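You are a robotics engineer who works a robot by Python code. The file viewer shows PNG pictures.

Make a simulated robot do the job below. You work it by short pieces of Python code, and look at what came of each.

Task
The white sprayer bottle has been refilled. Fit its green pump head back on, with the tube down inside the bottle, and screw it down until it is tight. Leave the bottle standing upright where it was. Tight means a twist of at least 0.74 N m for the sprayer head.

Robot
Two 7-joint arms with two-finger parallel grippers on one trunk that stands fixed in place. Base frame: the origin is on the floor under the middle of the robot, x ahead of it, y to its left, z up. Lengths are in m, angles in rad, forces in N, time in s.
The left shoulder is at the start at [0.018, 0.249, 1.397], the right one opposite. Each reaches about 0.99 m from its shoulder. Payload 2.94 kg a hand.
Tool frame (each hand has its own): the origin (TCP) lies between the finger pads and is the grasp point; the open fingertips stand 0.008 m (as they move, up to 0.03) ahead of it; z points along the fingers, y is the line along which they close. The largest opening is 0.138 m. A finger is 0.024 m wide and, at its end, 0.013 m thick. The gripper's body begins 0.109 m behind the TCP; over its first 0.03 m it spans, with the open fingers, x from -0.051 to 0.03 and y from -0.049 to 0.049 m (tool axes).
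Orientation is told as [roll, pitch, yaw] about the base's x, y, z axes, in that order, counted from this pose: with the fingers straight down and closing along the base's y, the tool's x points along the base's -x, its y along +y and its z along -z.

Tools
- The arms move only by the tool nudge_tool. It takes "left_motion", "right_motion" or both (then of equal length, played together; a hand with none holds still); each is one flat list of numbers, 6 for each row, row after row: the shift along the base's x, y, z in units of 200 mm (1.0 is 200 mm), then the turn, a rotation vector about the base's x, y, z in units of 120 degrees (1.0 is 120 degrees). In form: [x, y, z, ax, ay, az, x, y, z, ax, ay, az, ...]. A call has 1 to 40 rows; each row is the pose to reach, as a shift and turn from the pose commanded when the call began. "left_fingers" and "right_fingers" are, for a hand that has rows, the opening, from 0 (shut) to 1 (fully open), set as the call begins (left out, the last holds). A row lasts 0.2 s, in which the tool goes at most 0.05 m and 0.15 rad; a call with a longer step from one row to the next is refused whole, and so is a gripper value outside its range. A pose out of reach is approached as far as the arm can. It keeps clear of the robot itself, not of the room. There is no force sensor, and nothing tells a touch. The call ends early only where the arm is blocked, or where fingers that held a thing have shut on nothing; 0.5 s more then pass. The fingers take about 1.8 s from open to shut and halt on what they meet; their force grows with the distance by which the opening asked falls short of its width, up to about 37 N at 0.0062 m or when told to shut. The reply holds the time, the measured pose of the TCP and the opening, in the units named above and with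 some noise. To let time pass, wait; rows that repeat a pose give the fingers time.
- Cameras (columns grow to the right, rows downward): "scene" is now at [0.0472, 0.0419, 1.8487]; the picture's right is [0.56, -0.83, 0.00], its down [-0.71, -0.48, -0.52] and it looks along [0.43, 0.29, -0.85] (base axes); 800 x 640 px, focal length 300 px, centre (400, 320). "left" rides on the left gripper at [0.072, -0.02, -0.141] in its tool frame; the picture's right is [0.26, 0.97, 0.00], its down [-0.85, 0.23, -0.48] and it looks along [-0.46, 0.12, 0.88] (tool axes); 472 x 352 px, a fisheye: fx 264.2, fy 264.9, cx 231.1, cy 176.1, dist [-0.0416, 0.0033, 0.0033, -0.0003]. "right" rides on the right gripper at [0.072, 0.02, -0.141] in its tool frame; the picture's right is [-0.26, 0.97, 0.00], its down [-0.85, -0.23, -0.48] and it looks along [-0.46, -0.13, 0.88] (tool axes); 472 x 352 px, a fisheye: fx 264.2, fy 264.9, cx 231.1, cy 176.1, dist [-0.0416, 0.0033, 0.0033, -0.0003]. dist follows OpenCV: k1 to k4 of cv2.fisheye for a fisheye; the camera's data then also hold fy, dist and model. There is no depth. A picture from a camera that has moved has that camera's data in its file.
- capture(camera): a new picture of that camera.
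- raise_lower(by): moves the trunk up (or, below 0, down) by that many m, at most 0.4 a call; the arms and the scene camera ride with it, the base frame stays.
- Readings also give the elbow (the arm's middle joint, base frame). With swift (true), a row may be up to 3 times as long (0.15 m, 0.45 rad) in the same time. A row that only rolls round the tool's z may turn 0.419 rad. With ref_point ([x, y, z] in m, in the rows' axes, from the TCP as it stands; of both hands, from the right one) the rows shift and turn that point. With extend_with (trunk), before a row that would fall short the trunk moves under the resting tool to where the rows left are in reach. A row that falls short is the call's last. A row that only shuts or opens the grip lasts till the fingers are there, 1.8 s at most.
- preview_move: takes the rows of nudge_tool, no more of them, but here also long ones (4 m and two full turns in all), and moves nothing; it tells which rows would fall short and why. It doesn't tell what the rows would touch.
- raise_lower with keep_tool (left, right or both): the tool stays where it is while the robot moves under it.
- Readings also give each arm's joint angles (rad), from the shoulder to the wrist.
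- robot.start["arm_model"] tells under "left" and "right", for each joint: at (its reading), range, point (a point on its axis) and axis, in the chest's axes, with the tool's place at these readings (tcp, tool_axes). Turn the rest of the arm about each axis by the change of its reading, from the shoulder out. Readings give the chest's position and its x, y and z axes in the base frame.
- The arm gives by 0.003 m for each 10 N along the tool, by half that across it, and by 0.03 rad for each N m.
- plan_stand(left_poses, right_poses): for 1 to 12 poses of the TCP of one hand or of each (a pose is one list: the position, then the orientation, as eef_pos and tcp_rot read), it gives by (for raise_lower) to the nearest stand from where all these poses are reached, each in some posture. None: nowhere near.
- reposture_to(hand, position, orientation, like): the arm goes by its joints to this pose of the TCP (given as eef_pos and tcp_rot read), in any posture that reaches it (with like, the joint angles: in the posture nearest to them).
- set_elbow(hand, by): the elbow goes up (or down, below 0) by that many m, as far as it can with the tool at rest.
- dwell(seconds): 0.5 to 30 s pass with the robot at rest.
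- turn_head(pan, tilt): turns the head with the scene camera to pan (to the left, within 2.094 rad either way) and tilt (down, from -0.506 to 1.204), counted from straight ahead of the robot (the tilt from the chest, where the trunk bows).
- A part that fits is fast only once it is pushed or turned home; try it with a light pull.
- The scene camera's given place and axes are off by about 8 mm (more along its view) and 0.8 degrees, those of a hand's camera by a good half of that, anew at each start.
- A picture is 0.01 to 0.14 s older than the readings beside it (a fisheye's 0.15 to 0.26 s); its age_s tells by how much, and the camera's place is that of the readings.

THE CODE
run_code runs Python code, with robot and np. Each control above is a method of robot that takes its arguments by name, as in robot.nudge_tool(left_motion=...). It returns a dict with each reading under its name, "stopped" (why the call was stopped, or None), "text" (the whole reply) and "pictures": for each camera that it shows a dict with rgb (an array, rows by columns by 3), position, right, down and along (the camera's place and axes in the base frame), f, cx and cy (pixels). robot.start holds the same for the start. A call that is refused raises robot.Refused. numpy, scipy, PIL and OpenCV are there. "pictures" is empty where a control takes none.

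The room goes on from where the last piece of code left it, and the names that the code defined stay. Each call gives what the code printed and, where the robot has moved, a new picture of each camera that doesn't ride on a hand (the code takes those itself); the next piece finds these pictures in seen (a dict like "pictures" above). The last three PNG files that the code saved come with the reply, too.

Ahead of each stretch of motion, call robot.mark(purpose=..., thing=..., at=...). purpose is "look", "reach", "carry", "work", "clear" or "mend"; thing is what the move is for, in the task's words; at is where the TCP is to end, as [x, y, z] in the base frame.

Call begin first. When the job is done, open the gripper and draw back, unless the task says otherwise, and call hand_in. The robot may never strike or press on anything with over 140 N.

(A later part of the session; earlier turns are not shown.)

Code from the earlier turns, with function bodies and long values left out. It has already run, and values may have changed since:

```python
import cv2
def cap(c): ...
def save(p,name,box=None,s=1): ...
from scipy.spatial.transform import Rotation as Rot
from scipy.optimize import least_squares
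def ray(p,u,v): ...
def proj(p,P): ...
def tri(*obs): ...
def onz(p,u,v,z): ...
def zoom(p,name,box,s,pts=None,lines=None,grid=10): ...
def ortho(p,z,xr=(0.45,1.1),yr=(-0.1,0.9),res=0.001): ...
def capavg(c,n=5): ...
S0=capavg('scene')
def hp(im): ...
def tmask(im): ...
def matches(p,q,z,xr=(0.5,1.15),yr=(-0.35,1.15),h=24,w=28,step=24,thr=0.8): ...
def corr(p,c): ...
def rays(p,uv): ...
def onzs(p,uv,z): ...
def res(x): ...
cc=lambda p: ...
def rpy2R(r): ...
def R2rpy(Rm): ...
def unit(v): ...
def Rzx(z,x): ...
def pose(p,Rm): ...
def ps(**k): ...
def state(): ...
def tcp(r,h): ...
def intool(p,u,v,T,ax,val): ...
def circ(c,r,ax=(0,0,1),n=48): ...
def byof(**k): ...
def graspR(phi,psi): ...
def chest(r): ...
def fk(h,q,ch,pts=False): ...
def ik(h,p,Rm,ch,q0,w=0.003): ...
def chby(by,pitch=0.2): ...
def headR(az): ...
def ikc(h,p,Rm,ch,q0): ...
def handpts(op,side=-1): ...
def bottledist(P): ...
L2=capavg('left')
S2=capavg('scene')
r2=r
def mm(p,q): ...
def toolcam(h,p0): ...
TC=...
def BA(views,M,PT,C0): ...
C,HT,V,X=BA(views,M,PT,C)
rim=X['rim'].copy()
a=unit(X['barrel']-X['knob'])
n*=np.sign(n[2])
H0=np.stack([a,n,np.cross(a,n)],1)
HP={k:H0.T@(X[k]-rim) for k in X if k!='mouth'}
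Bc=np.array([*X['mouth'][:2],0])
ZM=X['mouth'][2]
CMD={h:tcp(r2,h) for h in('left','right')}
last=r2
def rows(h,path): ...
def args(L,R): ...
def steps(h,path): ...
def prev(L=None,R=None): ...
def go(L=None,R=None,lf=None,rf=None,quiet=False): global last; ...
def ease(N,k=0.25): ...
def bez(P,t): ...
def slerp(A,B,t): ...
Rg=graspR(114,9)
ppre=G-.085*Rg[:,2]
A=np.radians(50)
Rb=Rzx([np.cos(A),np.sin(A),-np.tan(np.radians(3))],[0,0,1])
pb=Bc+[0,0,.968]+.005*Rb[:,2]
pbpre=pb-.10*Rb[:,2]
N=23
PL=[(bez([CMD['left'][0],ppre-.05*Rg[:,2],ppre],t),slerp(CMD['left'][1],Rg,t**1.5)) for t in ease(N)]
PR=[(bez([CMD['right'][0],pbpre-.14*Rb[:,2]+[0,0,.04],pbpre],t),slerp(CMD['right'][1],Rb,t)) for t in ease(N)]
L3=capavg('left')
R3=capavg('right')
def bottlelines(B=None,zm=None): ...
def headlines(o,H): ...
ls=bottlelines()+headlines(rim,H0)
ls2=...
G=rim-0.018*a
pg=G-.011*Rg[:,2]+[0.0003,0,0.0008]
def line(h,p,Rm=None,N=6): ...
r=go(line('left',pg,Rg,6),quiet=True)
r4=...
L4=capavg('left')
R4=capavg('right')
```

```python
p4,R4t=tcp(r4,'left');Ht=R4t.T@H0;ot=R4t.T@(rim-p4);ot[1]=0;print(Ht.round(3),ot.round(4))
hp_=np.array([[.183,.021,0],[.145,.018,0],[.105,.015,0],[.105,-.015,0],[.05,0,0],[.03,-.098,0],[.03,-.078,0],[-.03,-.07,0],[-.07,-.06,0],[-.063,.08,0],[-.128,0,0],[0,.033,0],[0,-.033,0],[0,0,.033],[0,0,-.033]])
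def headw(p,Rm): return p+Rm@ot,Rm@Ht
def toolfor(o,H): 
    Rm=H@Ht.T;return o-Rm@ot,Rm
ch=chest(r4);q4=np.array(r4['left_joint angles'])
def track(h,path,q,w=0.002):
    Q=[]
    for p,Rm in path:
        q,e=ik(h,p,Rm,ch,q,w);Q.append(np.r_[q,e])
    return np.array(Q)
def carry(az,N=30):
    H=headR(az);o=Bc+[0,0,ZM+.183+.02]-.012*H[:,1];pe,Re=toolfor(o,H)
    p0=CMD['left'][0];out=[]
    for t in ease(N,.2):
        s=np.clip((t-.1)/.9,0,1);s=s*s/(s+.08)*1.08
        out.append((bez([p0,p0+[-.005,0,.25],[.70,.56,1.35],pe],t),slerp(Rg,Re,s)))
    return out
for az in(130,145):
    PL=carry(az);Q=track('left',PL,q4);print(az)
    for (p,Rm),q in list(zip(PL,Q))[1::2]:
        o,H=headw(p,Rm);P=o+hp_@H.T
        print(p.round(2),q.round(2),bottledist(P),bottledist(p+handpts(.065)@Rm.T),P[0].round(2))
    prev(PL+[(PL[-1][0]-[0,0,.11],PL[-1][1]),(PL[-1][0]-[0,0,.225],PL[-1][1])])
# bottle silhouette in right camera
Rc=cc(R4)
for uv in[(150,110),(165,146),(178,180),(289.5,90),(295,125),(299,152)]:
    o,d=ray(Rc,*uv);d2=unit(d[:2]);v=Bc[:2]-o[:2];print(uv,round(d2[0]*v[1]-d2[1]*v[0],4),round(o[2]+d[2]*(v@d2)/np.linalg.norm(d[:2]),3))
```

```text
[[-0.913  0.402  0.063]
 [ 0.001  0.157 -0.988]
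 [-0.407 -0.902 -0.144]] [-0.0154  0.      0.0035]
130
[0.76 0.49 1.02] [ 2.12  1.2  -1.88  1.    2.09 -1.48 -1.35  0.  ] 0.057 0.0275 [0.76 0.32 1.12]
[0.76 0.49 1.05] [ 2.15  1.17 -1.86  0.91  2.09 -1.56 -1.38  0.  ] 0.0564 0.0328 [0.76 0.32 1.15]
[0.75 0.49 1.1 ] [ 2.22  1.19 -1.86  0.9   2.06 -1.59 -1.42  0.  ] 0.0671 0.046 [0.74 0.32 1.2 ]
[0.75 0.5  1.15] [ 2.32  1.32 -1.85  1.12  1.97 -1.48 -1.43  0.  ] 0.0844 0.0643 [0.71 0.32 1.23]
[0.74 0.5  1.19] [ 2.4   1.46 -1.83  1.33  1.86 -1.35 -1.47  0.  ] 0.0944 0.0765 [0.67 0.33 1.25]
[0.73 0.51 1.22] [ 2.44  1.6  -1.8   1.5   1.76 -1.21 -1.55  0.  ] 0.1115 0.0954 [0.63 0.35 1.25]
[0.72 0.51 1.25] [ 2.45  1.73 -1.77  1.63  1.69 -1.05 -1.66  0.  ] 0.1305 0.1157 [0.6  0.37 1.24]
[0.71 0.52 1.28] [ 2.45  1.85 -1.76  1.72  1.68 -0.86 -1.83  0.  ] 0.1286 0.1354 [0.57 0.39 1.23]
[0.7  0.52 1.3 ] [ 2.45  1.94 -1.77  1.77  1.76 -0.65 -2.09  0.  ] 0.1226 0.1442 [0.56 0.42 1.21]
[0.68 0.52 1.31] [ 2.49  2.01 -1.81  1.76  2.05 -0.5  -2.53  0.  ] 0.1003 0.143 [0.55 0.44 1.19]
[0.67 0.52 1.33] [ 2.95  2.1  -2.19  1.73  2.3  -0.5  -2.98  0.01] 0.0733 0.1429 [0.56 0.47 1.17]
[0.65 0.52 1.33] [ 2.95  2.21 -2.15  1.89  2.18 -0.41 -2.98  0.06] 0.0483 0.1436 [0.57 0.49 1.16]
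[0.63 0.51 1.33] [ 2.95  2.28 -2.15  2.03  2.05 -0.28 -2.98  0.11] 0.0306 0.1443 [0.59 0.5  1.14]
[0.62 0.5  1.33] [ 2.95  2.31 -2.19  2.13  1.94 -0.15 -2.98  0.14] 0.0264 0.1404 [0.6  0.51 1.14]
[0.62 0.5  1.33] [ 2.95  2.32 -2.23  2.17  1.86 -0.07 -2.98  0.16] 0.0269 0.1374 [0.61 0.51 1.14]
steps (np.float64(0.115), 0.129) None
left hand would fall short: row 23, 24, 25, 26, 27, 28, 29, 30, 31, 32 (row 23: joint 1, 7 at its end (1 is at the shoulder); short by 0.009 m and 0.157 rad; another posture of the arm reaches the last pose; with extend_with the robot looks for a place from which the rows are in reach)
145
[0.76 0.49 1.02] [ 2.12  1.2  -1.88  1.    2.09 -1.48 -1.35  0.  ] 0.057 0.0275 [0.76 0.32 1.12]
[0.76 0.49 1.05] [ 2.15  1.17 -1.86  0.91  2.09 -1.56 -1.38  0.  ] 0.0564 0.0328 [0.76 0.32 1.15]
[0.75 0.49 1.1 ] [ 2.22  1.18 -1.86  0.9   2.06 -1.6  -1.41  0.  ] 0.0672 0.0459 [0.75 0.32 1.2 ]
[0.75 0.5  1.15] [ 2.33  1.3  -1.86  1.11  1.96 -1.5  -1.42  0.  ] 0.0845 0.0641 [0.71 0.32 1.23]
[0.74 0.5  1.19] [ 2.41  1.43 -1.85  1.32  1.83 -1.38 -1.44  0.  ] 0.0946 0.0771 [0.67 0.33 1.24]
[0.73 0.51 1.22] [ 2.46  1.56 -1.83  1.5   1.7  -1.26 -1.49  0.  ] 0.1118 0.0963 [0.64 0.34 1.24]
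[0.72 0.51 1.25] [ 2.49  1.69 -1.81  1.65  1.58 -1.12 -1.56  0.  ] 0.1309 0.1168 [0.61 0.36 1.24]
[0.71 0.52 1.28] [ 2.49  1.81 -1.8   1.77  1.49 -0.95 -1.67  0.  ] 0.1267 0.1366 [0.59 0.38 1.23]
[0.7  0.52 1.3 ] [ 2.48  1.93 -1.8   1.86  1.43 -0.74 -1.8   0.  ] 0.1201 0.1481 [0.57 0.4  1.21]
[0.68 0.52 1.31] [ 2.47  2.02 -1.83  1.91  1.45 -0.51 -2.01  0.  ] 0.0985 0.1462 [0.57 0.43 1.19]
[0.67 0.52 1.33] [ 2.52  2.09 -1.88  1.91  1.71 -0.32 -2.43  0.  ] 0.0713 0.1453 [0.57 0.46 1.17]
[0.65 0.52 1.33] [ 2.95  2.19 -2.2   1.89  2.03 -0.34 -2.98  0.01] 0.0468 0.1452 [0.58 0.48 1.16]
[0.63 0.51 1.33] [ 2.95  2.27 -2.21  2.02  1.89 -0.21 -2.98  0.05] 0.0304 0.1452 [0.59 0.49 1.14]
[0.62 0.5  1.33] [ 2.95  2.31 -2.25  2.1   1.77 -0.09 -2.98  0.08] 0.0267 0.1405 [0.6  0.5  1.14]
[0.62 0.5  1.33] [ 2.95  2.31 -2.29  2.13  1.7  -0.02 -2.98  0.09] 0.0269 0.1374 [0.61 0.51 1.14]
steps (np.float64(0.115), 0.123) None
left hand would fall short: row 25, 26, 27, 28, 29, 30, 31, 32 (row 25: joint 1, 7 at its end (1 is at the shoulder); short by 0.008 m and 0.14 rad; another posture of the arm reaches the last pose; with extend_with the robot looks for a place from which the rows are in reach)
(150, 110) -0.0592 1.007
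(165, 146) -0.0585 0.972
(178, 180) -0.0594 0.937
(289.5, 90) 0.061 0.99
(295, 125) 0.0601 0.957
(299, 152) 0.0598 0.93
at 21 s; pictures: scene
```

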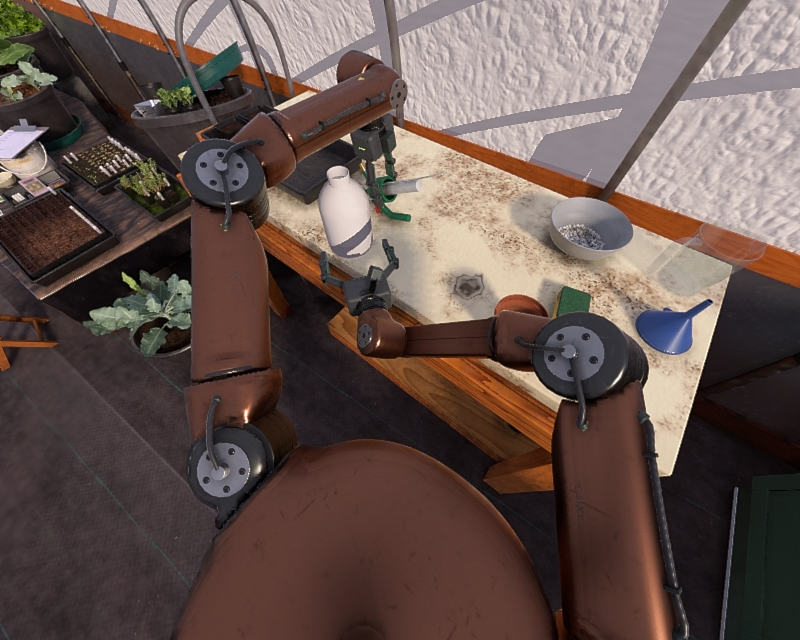

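```python
p0=CMD['left'][0]
qa,_=ik('left',p0+[-.004,0,.11],Rg,ch,q4,.002)
def fkpath(h,Qs,q0,qe,pe,Re):
    # FK path with the model's offset blended out at both ends
    f0=fk(h,q0,ch);fe=fk(h,qe,ch);out=[]
    for t,q in Qs:
        p,Rm=fk(h,q,ch);Rm=Rot.from_matrix(Rm).as_matrix()
        dp=(CMD[h][0]-f0[0])*(1-t)+(pe-fe[0])*t
        dr=Rot.from_matrix(CMD[h][1]@f0[1].T).as_rotvec()*(1-t)+Rot.from_matrix(Re@fe[1].T).as_rotvec()*t
        out.append((p+dp,Rot.from_rotvec(dr).as_matrix()@Rm))
    return out
def resample(h,path,N):
    P=[CMD[h]]+path
    d=np.r_[0,np.cumsum([np.hypot(np.linalg.norm(P[i+1][0]-P[i][0])/.045,Rot.from_matrix(P[i+1][1]@P[i][1].T).magnitude()/.15) for i in range(len(path))])]
    out=[]
    for s in ease(N,.15)*d[-1]:
        i=min(np.searchsorted(d,s,side='right')-1,len(P)-2);f=(s-d[i])/(d[i+1]-d[i])
        out.append((P[i][0]*(1-f)+P[i+1][0]*f,slerp(P[i][1],P[i+1][1],f)))
    return out
def carry2(az,N=30):
    H=headR(az);o=Bc+[0,0,ZM+.183+.02]-.012*H[:,1];pe,Re=toolfor(o,H)
    qe,e=ikc('left',pe,Re,ch,np.array([2.0,1.95,-1.85,1.7,.9,.9,-2.1]))
    qb,_=ik('left',p0+[-.03,.01,.23],slerp(Rg,Re,.17),ch,qa,.002)
    qc,_=ik('left',pe+[0.01,0,.05],Re,ch,qe,.002)
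    qc=qc*.8+qb*.2
    Qs=[(t,bez([q4,qa,qb,qc,qe],t)) for t in np.linspace(0,1,101)[1:]]
    print(qe.round(2),e)
    return resample('left',fkpath('left',Qs,q4,qe,pe,Re),N)
for az in(140,155):
    PL=carry2(az);ext=[(PL[-1][0]-[0,0,d],PL[-1][1]) for d in(.06,.11,.17,.225)];Q=track('left',PL+ext,q4);print(az)
    for (p,Rm),q in list(zip(PL+ext,Q))[1::2]:
        o,H=headw(p,Rm);P=o+hp_@H.T
        print(p.round(2),q.round(2),bottledist(P),bottledist(p+handpts(.065)@Rm.T),P[0].round(2))
    prev(PL+ext)
```

```text
[ 1.98  2.   -1.84  1.63  0.81  0.97 -1.93] 2.0171137583861296e-06
140
[0.76 0.49 1.03] [ 2.13  1.19 -1.88  0.97  2.08 -1.5  -1.37  0.  ] 0.0598 0.0332 [0.76 0.32 1.13]
[0.77 0.51 1.08] [ 2.19  1.2  -1.87  0.93  2.03 -1.5  -1.42  0.  ] 0.0724 0.0526 [0.76 0.33 1.17]
[0.79 0.53 1.13] [ 2.24  1.26 -1.86  0.98  1.94 -1.38 -1.47  0.  ] 0.1064 0.0883 [0.75 0.36 1.2 ]
[0.81 0.56 1.16] [ 2.27  1.33 -1.86  1.05  1.84 -1.21 -1.51  0.  ] 0.1472 0.1228 [0.75 0.38 1.21]
[0.83 0.59 1.2 ] [ 2.28  1.4  -1.86  1.11  1.74 -1.02 -1.54  0.  ] 0.1764 0.1383 [0.76 0.41 1.22]
[0.84 0.61 1.24] [ 2.27  1.47 -1.86  1.18  1.63 -0.81 -1.57  0.  ] 0.1748 0.1555 [0.76 0.44 1.23]
[0.84 0.63 1.27] [ 2.26  1.54 -1.85  1.24  1.51 -0.6  -1.61  0.  ] 0.1684 0.1625 [0.75 0.46 1.23]
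[0.83 0.63 1.31] [ 2.23  1.61 -1.84  1.3   1.39 -0.38 -1.64  0.  ] 0.1601 0.1714 [0.75 0.48 1.23]
[0.82 0.63 1.34] [ 2.19  1.68 -1.83  1.36  1.28 -0.15 -1.69  0.  ] 0.1481 0.1797 [0.74 0.49 1.22]
[0.79 0.61 1.36] [ 2.18  1.75 -1.85  1.42  1.19  0.08 -1.74  0.  ] 0.1309 0.1847 [0.72 0.5  1.22]
[0.76 0.58 1.37] [ 2.17  1.81 -1.88  1.47  1.08  0.31 -1.77  0.  ] 0.1085 0.1822 [0.7  0.51 1.2 ]
[0.72 0.56 1.37] [ 2.14  1.87 -1.89  1.51  0.98  0.53 -1.82  0.  ] 0.0817 0.1706 [0.67 0.51 1.19]
[0.67 0.53 1.36] [ 2.12  1.93 -1.91  1.56  0.89  0.74 -1.86  0.  ] 0.0533 0.1593 [0.64 0.51 1.17]
[0.63 0.51 1.34] [ 2.1   1.98 -1.93  1.6   0.82  0.9  -1.9   0.  ] 0.036 0.145 [0.62 0.51 1.15]
[0.62 0.5  1.33] [ 2.09  2.   -1.95  1.62  0.79  0.97 -1.93  0.  ] 0.0269 0.1374 [0.61 0.51 1.14]
[0.62 0.5  1.22] [ 1.99  2.   -2.11  1.72  0.92  1.11 -2.21  0.  ] 0.0032 0.0551 [0.61 0.51 1.03]
[0.62 0.5  1.11] [ 1.83  1.89 -2.27  1.72  1.04  1.33 -2.48  0.  ] 0.003 0.0018 [0.61 0.51 0.91]
steps (np.float64(0.06), 0.12) None
every row is in reach
[ 1.99  2.13 -1.77  1.89  1.02  0.6  -2.24] 2.2892268014963007e-05
155
[0.76 0.49 1.03] [ 2.12  1.19 -1.88  0.97  2.08 -1.5  -1.36  0.  ] 0.0595 0.0323 [0.76 0.32 1.12]
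[0.77 0.5  1.08] [ 2.19  1.19 -1.87  0.94  2.04 -1.52 -1.42  0.  ] 0.0679 0.0476 [0.75 0.33 1.17]
[0.78 0.53 1.12] [ 2.25  1.26 -1.87  0.99  1.96 -1.42 -1.48  0.  ] 0.0935 0.0761 [0.74 0.35 1.2 ]
[0.79 0.55 1.15] [ 2.27  1.34 -1.87  1.08  1.86 -1.27 -1.54  0.  ] 0.1254 0.1052 [0.74 0.37 1.2 ]
[0.81 0.58 1.18] [ 2.28  1.42 -1.86  1.17  1.76 -1.1  -1.59  0.  ] 0.1499 0.1173 [0.73 0.4  1.2 ]
[0.82 0.59 1.21] [ 2.28  1.5  -1.85  1.26  1.66 -0.91 -1.65  0.  ] 0.139 0.1267 [0.72 0.42 1.2 ]
[0.82 0.61 1.23] [ 2.27  1.59 -1.85  1.35  1.56 -0.72 -1.71  0.  ] 0.1206 0.1377 [0.72 0.45 1.19]
[0.81 0.61 1.26] [ 2.25  1.67 -1.84  1.44  1.46 -0.53 -1.78  0.  ] 0.103 0.1429 [0.71 0.47 1.18]
[0.8  0.6  1.29] [ 2.23  1.75 -1.84  1.52  1.36 -0.34 -1.84  0.  ] 0.0865 0.1484 [0.69 0.48 1.18]
[0.77 0.59 1.31] [ 2.21  1.83 -1.84  1.59  1.27 -0.15 -1.91  0.  ] 0.071 0.1538 [0.68 0.5  1.17]
[0.74 0.57 1.33] [ 2.2   1.91 -1.85  1.67  1.18  0.04 -1.97  0.  ] 0.0565 0.1553 [0.67 0.5  1.16]
[0.71 0.55 1.34] [ 2.18  1.98 -1.86  1.73  1.1   0.21 -2.04  0.  ] 0.0435 0.1514 [0.65 0.51 1.15]
[0.67 0.53 1.34] [ 2.17  2.05 -1.88  1.8   1.03  0.38 -2.11  0.  ] 0.0345 0.1461 [0.63 0.51 1.15]
[0.63 0.51 1.33] [ 2.16  2.11 -1.9   1.86  0.97  0.52 -2.17  0.  ] 0.0323 0.1402 [0.61 0.51 1.14]
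[0.62 0.5  1.33] [ 2.16  2.14 -1.91  1.88  0.95  0.58 -2.2   0.  ] 0.0269 0.1374 [0.61 0.5  1.14]
[0.62 0.5  1.22] [ 2.13  2.15 -2.14  1.97  1.1   0.75 -2.51  0.  ] 0.0032 0.0551 [0.61 0.5  1.03]
[0.62 0.5  1.11] [ 2.04  2.04 -2.38  1.97  1.21  1.03 -2.76  0.  ] 0.003 0.0018 [0.61 0.5  0.91]
steps (np.float64(0.06), 0.112) None
every row is in reach
at 21 s; pictures: scene
```

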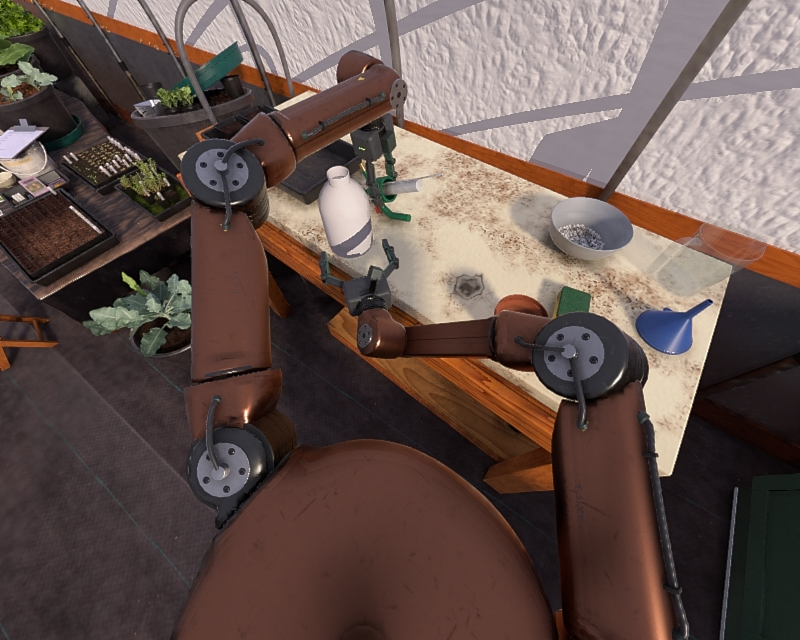

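```python
# the tunnel wall, from its hoop
hb=tri((cc(S0),637,153),(cc(S2),637,133))[0];print('hoop',hb,[ (lambda o,d:(o+d*(hb[1]-o[1])/d[1]).round(2))(*ray(cc(S0),*uv)) for uv in[(690,72),(740,5)]])
AZ=150
PL=carry2(AZ,26)
pb2=pb+[0.0005,0.001,0]
PR=[CMD['right']]*8+line('right',pb2,Rb,18)
t=robot.preview_move(**args(PL,PR))['text'];print(t,steps('left',PL))
if t.startswith('every row'):
    robot.mark(purpose='carry',thing='green pump head',at=PL[-1][0].tolist())
    r5=go(PL,PR)
    L5=capavg('left');S5=capavg('scene');R5=capavg('right')
    ls=bottlelines()+headlines(*headw(*tcp(r5,'left')))
    zoom(cc(L5),'l.png',(0,0,472,352),2.5,lines=ls,grid=20)
    zoom(cc(R5),'r.png',(0,0,472,352),2,lines=ls,grid=20)
    zoom(cc(S5),'s.png',(250,0,420,210),5,lines=ls)
```

```text
hoop [ 4.5326 -0.2217 -0.2372] [array([ 3.82, -0.22,  0.79]), array([ 3.48, -0.22,  1.24])]
[ 1.99  2.09 -1.8   1.8   0.91  0.73 -2.11] 1.0186753402671318e-05
every row is in reach (np.float64(0.0333), 0.132)
time_s: 26.7
left_eef_pos: [0.6119, 0.4993, 1.3323]
left_tcp_rot: [3.139, 1.148, -0.688]
left_opening: 0.0644
left_joint angles: [1.925, 2.098, -1.733, 1.822, 0.939, 0.724, -2.121]
left_elbow: [0.0807, 0.6062, 1.1718]
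right_eef_pos: [0.6161, 0.5039, 0.9675]
right_tcp_rot: [0.041, 1.518, -2.225]
right_opening: 0.1382
right_joint angles: [2.114, -0.14, -1.988, 1.08, -0.101, -0.726, -0.656]
right_elbow: [0.4122, -0.0119, 1.1203]
left joints allow a turn about the tool's z of: [0.873, -5.236]
right joints allow a turn about the tool's z of: [5.061, -3.142]
trunk travel left (down, up): [-0.227, 0.507]
chest position: [0.0675, 0.0003, 1.0573]
chest axes: [[0.9822, -0.0002, -0.1879], [0.0, 1.0, -0.0009], [0.1879, 0.0009, 0.9822]]
head pan, tilt: [0.595, 1.025]
left err [-0.0043 -0.0009  0.0013] [-0.003 -0.001 -0.004] 0.0644
right err [-0.0008 -0.0012 -0.0002] [-0.002 -0.001  0.003] 0.1382
at 27 s; pictures: scene, l.png, r.png, s.png
```

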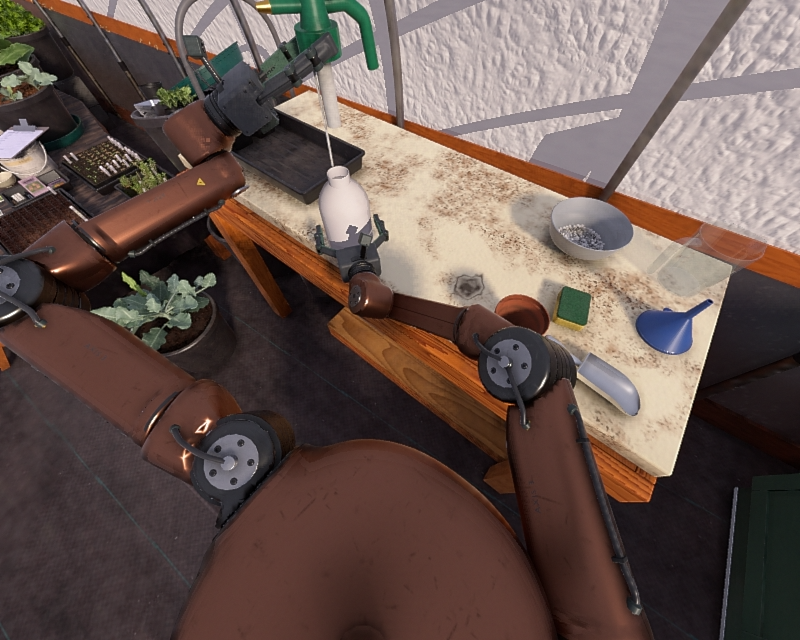

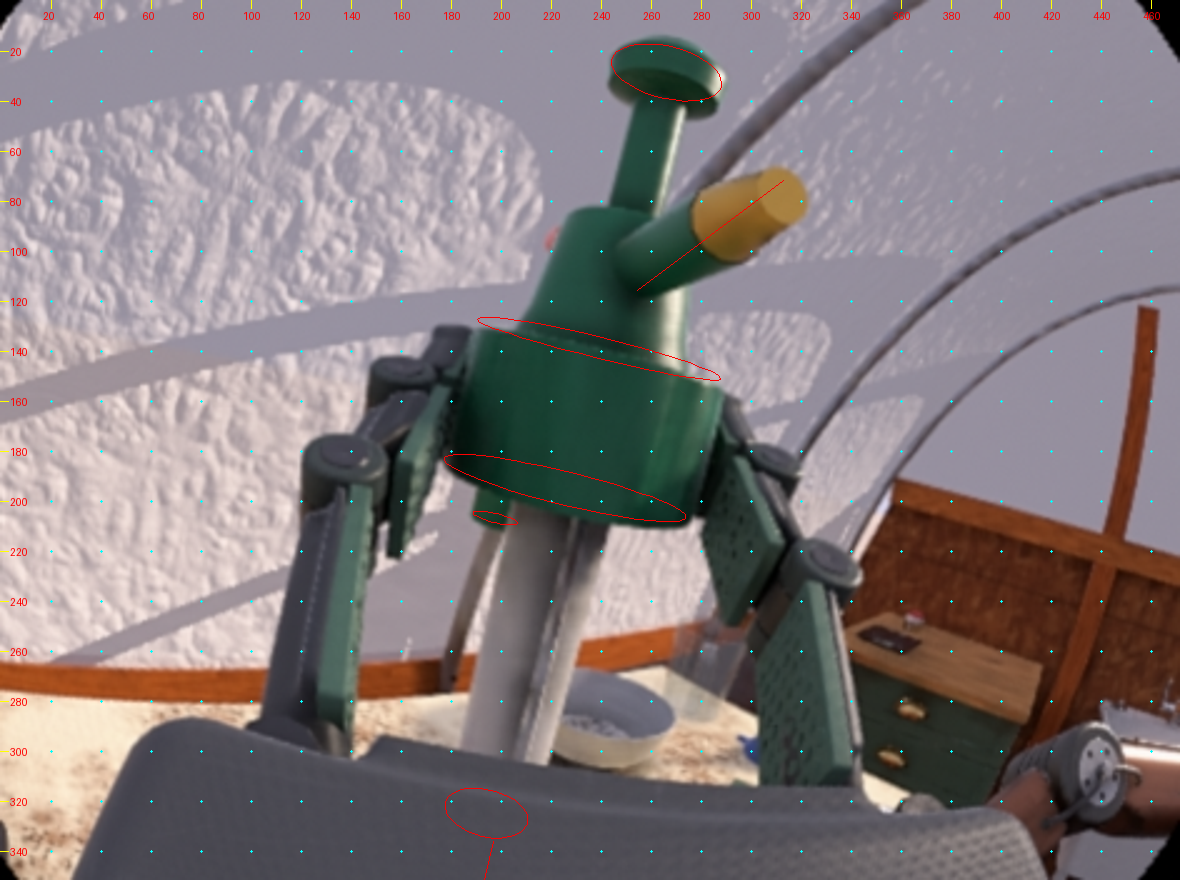

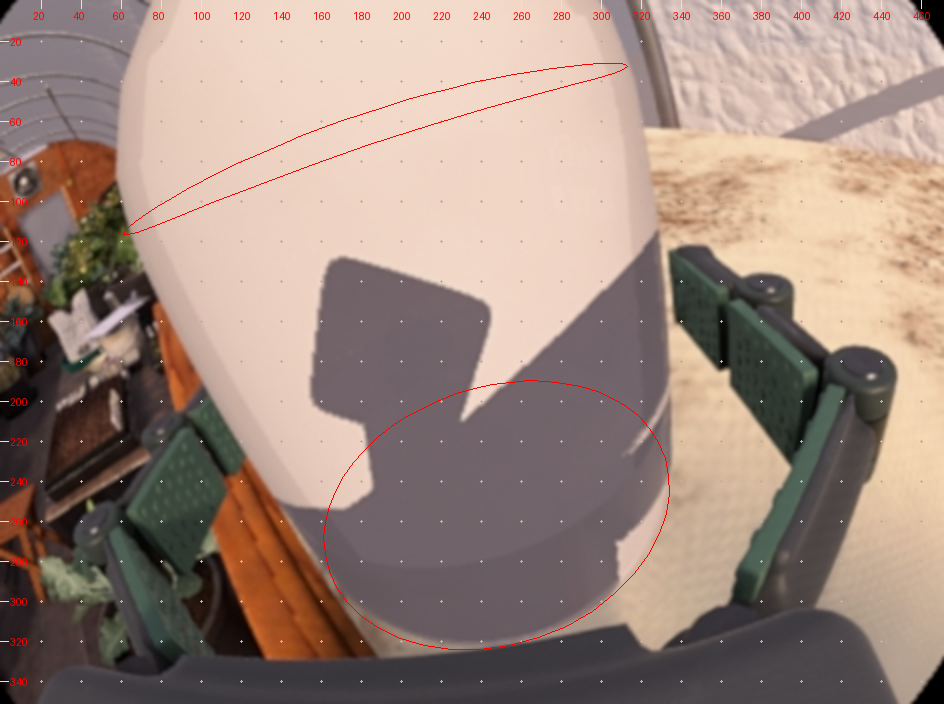

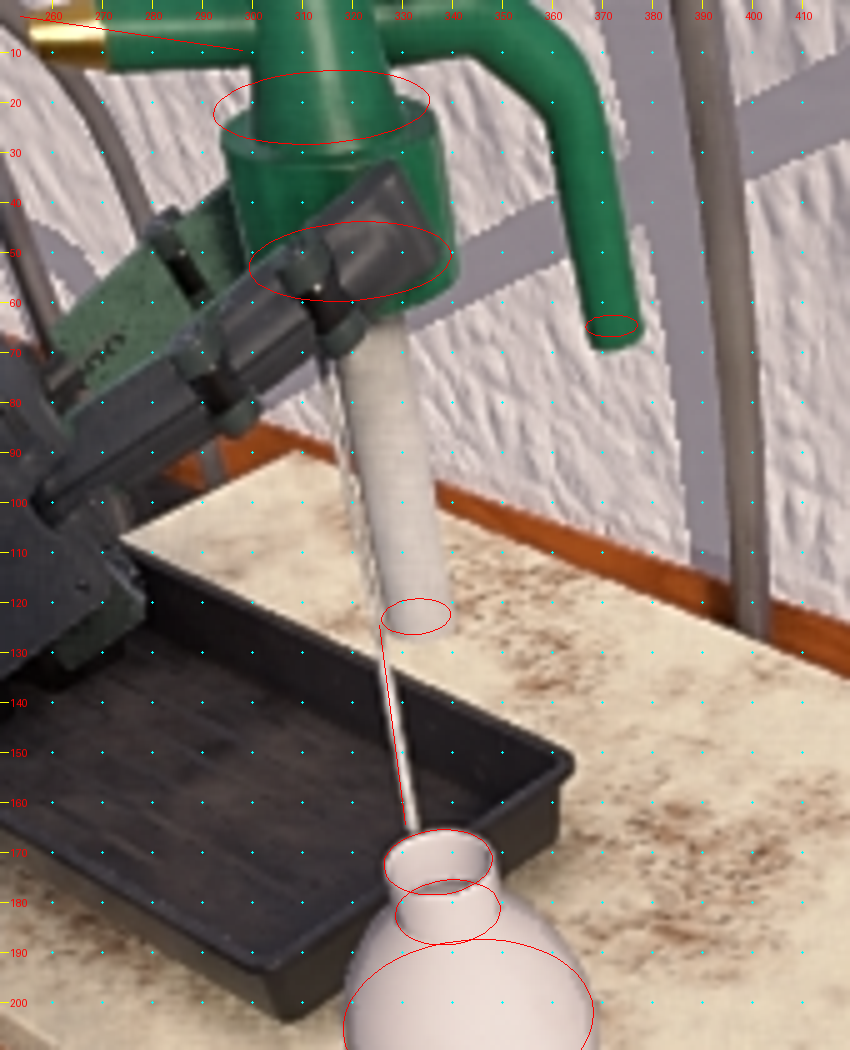

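```python
robot.mark(purpose='reach',thing='white sprayer bottle',at=pb2.tolist())
r6=go(R=[CMD['right']],rf=0)
L6=capavg('left',8);S6=capavg('scene',8);R6=capavg('right')
print(robot.capture(camera='left').keys())
def tcpcam(p,h='left'):
    B=np.stack([p['right'],p['down'],p['along']],1);Bt=np.stack([TC[h][k] for k in('right','down','along')],1)
    Rm=Rot.from_matrix(B@Bt.T).as_matrix();return p['position']-Rm@np.array([.0722,-.0198 if h=='left' else .0198,-.1413]),Rm
print(tcpcam(L6)[0],tcpcam(L5)[0],CMD['left'][0],tcpcam(L4)[0],p4)
ls=bottlelines()+headlines(*headw(*tcpcam(L6)))
zoom(cc(S6),'s.png',(285,0,385,135),9,lines=ls)
zoom(cc(S6),'s2.png',(310,115,370,200),12,lines=ls,grid=5)
zoom(cc(L6),'l.png',(160,5,330,315),4,grid=10)
```

```text
time_s: 27.9
left_eef_pos: [0.6124, 0.4989, 1.3323]
left_tcp_rot: [3.137, 1.15, -0.689]
left_opening: 0.0644
left_joint angles: [1.925, 2.098, -1.733, 1.822, 0.939, 0.724, -2.121]
left_elbow: [0.0807, 0.6062, 1.1718]
right_eef_pos: [0.6166, 0.5037, 0.9677]
right_tcp_rot: [0.047, 1.518, -2.223]
right_opening: 0.1185
right_joint angles: [2.114, -0.141, -1.986, 1.079, -0.098, -0.724, -0.66]
right_elbow: [0.4122, -0.0119, 1.1203]
right joints allow a turn about the tool's z of: [5.061, -3.142]
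trunk travel left (down, up): [-0.227, 0.507]
chest position: [0.0675, -0.0, 1.0573]
chest axes: [[0.9822, -0.0001, -0.1878], [0.0, 1.0, -0.0006], [0.1878, 0.0006, 0.9822]]
head pan, tilt: [0.595, 1.025]
left err [-0.0038 -0.0013  0.0013] [-0.003  0.001 -0.003] 0.0644
right err [-0.0003 -0.0014 -0.    ] [-0.002 -0.002 -0.001] 0.1185
dict_keys(['stopped', 'text', 'taken', 'pictures'])
[0.61348991 0.49767031 1.33258013] [0.61305292 0.49802907 1.33266955] [0.61619456 0.50018829 1.33102206] [0.76067085 0.48940316 0.99869282] [0.7597 0.4884 0.9986]
at 28 s; pictures: scene, s.png, s2.png, l.png
```

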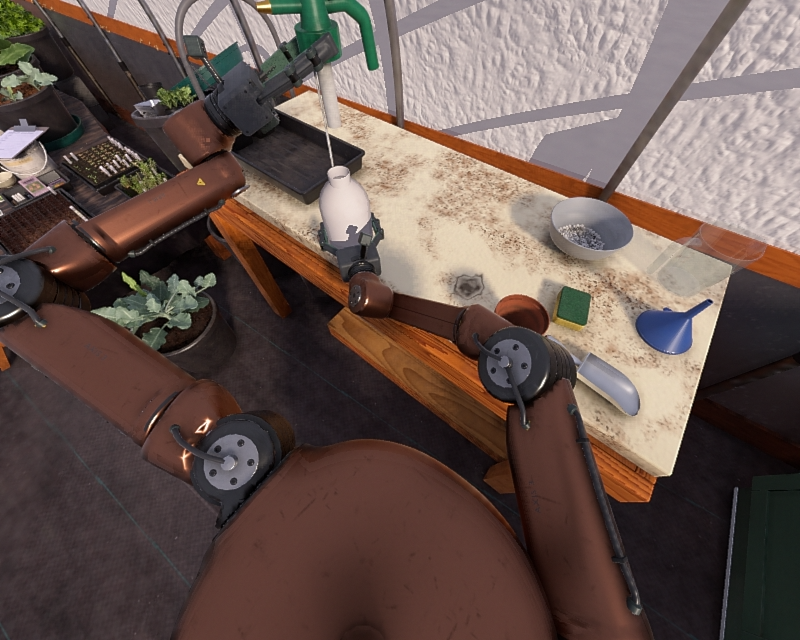

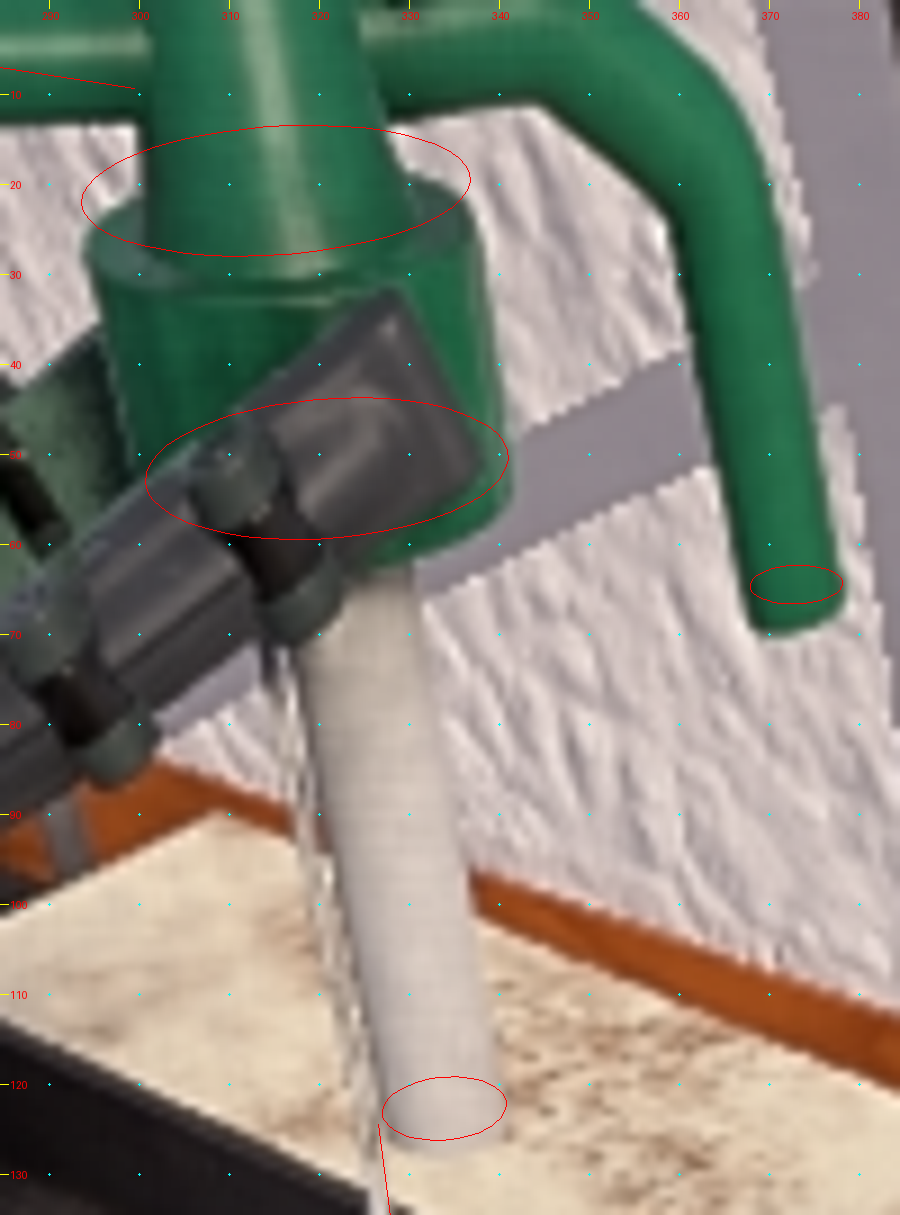

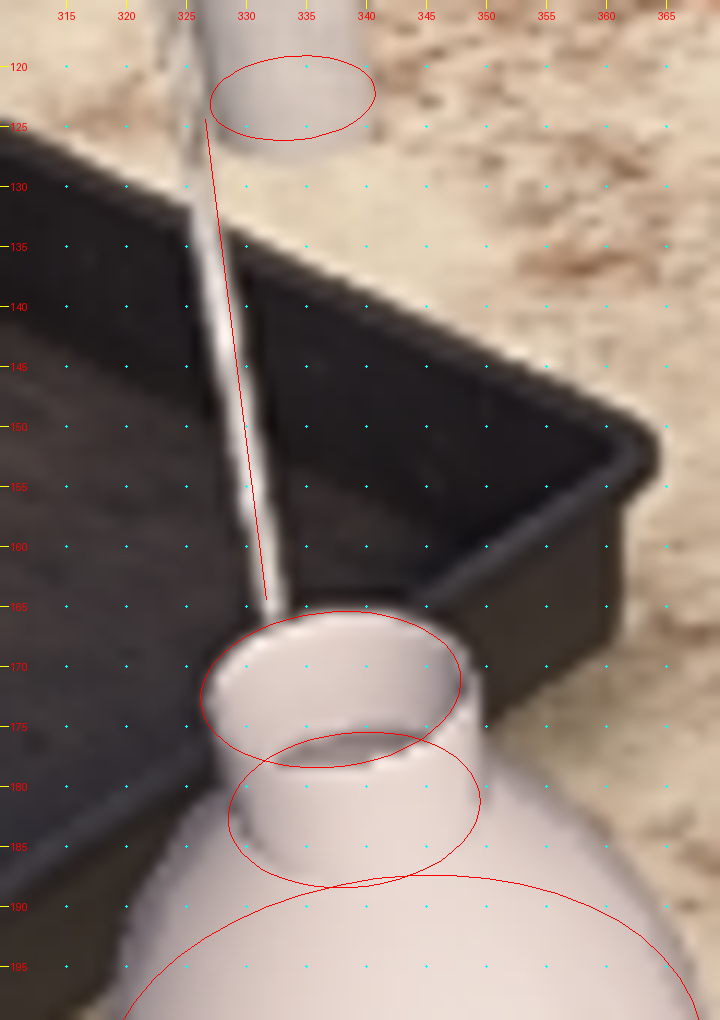

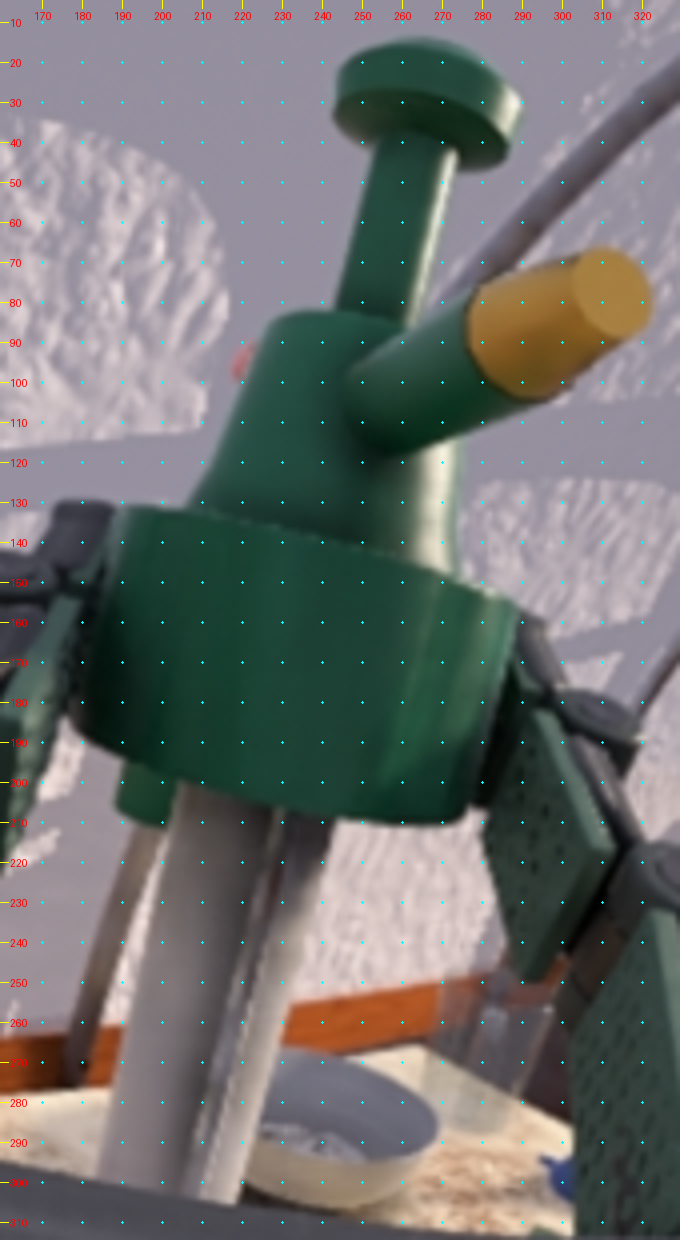

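```python
T6=(np.mean([tcp(r5,'left')[0],tcp(r6,'left')[0]],0),slerp(tcp(r5,'left')[1],tcp(r6,'left')[1],.5))
LT=corr(TC['left'],C[1]);Sc=cc(S6)
def sray(uv,T,S):
    o,d=ray(S,*uv);return T[1].T@(o-T[0]),T[1].T@d
def sd(od,c,ax):
    o,d=od;m=unit(np.cross(d,ax));return (o-c)@m
def ringd(p,uv,c,r,ax):
    q=proj(p,circ(c,r,ax,720));return np.min(np.linalg.norm(q-uv,axis=1))
def f(x,pr=False):
    c=ot+x[:3];H=Rot.from_rotvec(x[3:6]).as_matrix()@Ht;ax=H[:,0];rc,rb,rr,nt=x[6:10];r=[]
    for uv in[(188.5,133),(177,180),(288,157),(277,206)]: r.append((abs(sd(ray(LT,*uv),c,ax))-rc)/.0005)
    for uv in[(203,201),(183.5,298),(242.5,211),(219,304)]: r.append((abs(sd(ray(LT,*uv),c,ax))-rb)/.0005)
    for uv in[(253,39),(243.5,80),(274.5,43),(264.5,85)]: r.append((abs(sd(ray(LT,*uv),c,ax))-rr)/.0005)
    for uv in[(190,193.5),(210,201),(230,206.5),(250,209.5),(265,210.5)]: r.append(ringd(LT,uv,c,rc,ax))
    for uv in[(294.5,27),(299.5,50),(338,25),(341.7,52)]: r.append((abs(sd(sray(uv,T6,Sc),c,ax))-rc)/.0008)
    for uv in[(331.5,68),(337,100),(340.5,122),(317.8,72),(327,122)]: r.append((abs(sd(sray(uv,T6,Sc),c,ax))-rb)/.0008)
    for uv in[(332.3,165),(328.2,142),(316.3,76)]: r.append(sd(sray(uv,T6,Sc),c+nt*H[:,1],ax)/.001)
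    r+=list(x[:3]/.002)+list(x[3:6]/.015)+[(rc-.0328)/.0005,c[1]/.0005,ax[1]/.005]
    return np.array(r)
o=least_squares(f,np.r_[np.zeros(6),.033,.0135,.007,.017],x_scale=.001,diff_step=None);print(o.x.round(4),o.fun.round(1))
ot2=ot+o.x[:3];Ht2=Rot.from_rotvec(o.x[3:6]).as_matrix()@Ht
print((T6[1]@o.x[:3]).round(4),(T6[1]@Ht2).round(3),T6[0]+T6[1]@ot2)
def fitring(p,uvs,z,r=None):
    P=onzs(p,uvs,z)[:,:2]
    o=least_squares(lambda x:np.linalg.norm(P-x[:2],axis=1)-(x[2] if r is None else r),np.r_[P.mean(0),.023]);return o.x.round(4)
print('mouth now',onz(Sc,337.4,172,ZM),'before',onz(cc(S2),337.2,171.8,ZM),Bc)
g=lambda p:cv2.cvtColor(p['rgb'].astype(np.float32),cv2.COLOR_RGB2GRAY)
print(cv2.phaseCorrelate(g(S5)[155:205,312:362].astype(float),g(S6)[155:205,312:362].astype(float),cv2.createHanningWindow((50,50),cv2.CV_64F)))
zoom(cc(L2),'l.png',(75,50,145,120),12,lines=[circ(Bc+[0,0,ZM],r) for r in(.021,.024)])
```

```text
[-0.0026  0.0003  0.0011 -0.0007 -0.0049  0.0016  0.0334  0.0131  0.0076
  0.0172] [ 0.5  1.1  0.1  1.7  2.1 -0.2 -0.2  1.4  0.2 -1.1  0.7  0.1  0.3  0.4
  0.7  0.1  0.5 -1.  -0.7 -1.3 -1.  -1.  -0.1 -0.  -2.4 -1.4  1.5  0.4
 -1.9 -1.3  0.2  0.6 -0.  -0.3  0.1  1.1  0.6 -0.2]
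[ 0.0014 -0.0016 -0.0019] [[-0.002 -0.864  0.503]
 [ 0.001  0.503  0.864]
 [-1.     0.003 -0.   ]] [0.62092872 0.49147778 1.31773224]
mouth now [0.6132 0.4993 1.1154] before [0.6137 0.5    1.1154] [0.61316787 0.50022841 0.        ]
((0.32735637441805565, -0.34404634481820295), 0.9167573804981055)
at 28 s; pictures: l.png
```

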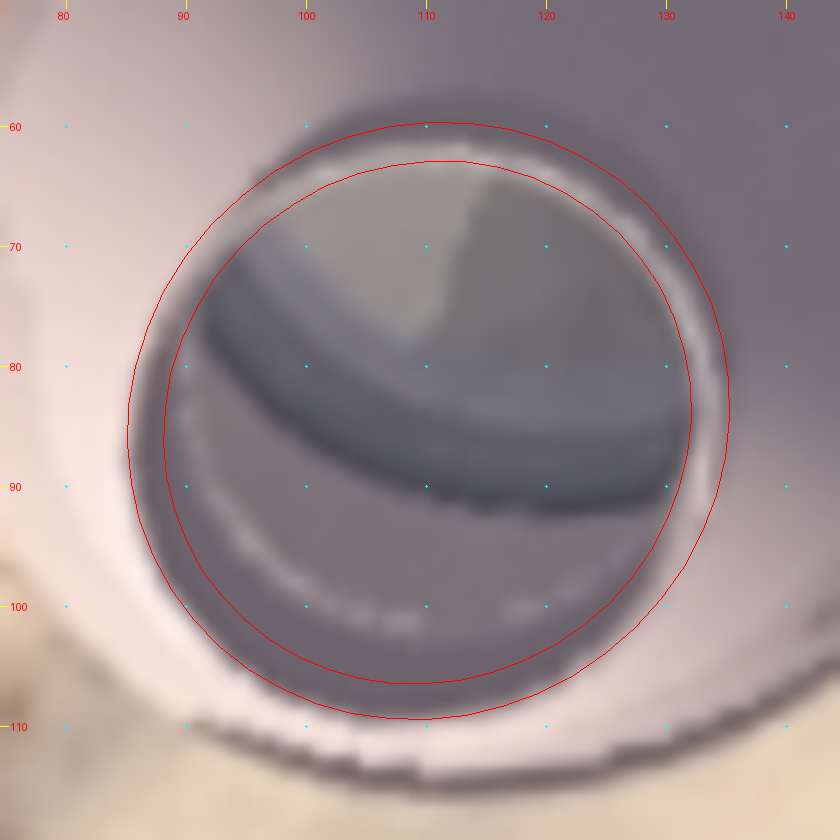

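```python
ot,Ht=ot2,Ht2;HP['tube']=np.array([.183,.0172,0])
Bc=np.array([.6140,.5001,0])
CMD['left']=T6
H=headR(AZ)
pe,Re=toolfor(Bc+[0,0,ZM+.105+.012]-.003*H[:,1],H)
robot.mark(purpose='carry',thing='green pump head',at=pe.tolist())
r7=go(line('left',pe,Re,6),quiet=True)
L7=capavg('left');S7=capavg('scene')
o7,H7=headw(*tcp(r7,'left'));print(o7,H7.round(3))
ls=bottlelines()+headlines(o7,H7)
zoom(cc(S7),'s.png',(295,70,385,200),8,lines=ls)
```

```text
left err [0.0016 0.0002 0.0012] [-0.     0.004  0.004] 0.0644
right err [-0.0005 -0.0013 -0.    ] [-0.004  0.     0.002] 0.1185
[0.61822106 0.49882565 1.23353285] [[-0.004 -0.868  0.496]
 [-0.     0.496  0.868]
 [-1.     0.003 -0.002]]
at 30 s; pictures: scene, s.png
```

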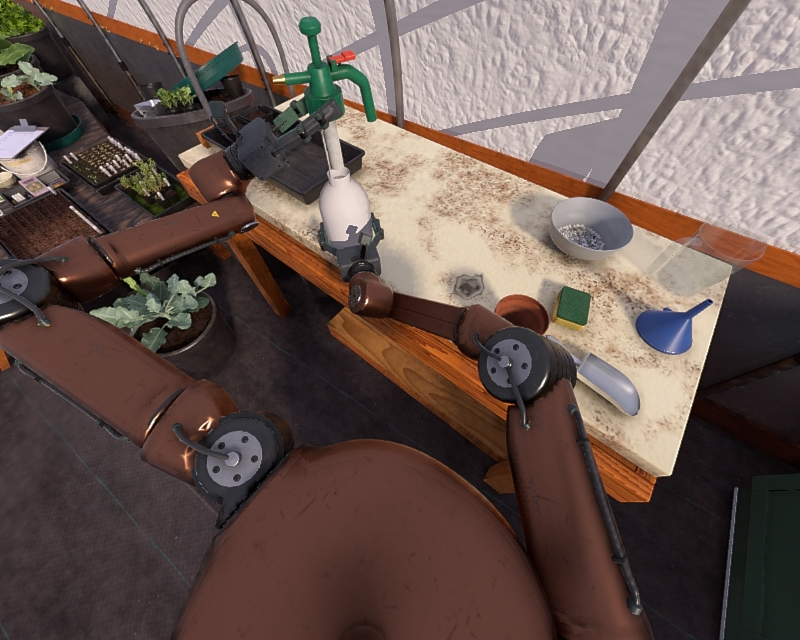

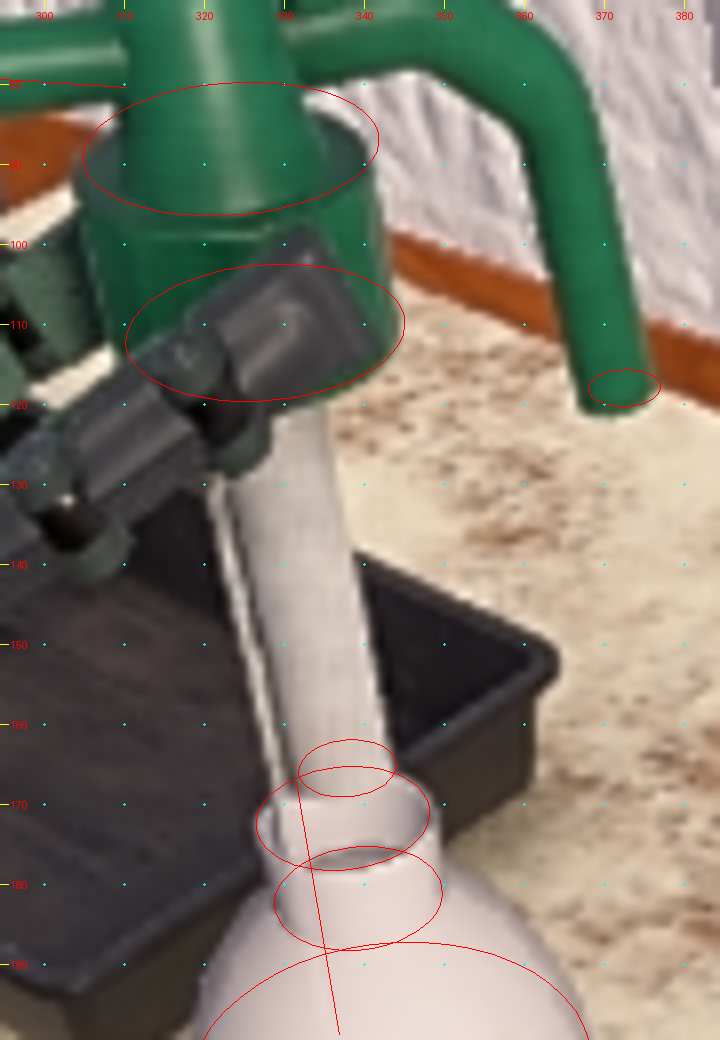

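```python
pe=CMD['left'][0]+[-.0005,0,-.103]
robot.mark(purpose='carry',thing='green pump head',at=pe.tolist())
r8=go(line('left',pe,None,8))
L8=capavg('left');S8=capavg('scene')
o8,H8=headw(*tcp(r8,'left'));print(o8,H8.round(3))
ls=bottlelines()+headlines(o8,H8)
zoom(cc(S8),'s.png',(295,125,385,215),10,lines=ls)
zoom(cc(L8),'l.png',(150,160,310,310),7,lines=ls)
zoom(cc(L8),'l2.png',(150,160,310,310),7)
```

```text
time_s: 32.0
left_eef_pos: [0.61, 0.5084, 1.1429]
left_tcp_rot: [3.135, 1.149, -0.68]
left_opening: 0.0644
left_joint angles: [1.724, 2.047, -2.023, 1.918, 1.143, 1.072, -2.58]
left_elbow: [0.1002, 0.6051, 1.1709]
right_eef_pos: [0.6162, 0.5038, 0.9677]
right_tcp_rot: [0.045, 1.515, -2.222]
right_opening: 0.1185
right_joint angles: [2.114, -0.14, -1.986, 1.079, -0.099, -0.723, -0.658]
right_elbow: [0.4122, -0.0119, 1.1203]
left joints allow a turn about the tool's z of: [0.349, -5.585]
trunk travel left (down, up): [-0.227, 0.507]
chest position: [0.0674, -0.0, 1.0573]
chest axes: [[0.9822, -0.0001, -0.1877], [0.0, 1.0, -0.0006], [0.1877, 0.0006, 0.9822]]
head pan, tilt: [0.595, 1.025]
left err [ 0.0027  0.0022 -0.001 ] [0.    0.003 0.007] 0.0644
right err [-0.0007 -0.0013 -0.    ] [-0.004  0.     0.002] 0.1185
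[0.61885258 0.50086297 1.12833261] [[-0.003 -0.87   0.494]
 [ 0.     0.494  0.87 ]
 [-1.     0.003 -0.001]]
at 32 s; pictures: scene, s.png, l.png, l2.png
```

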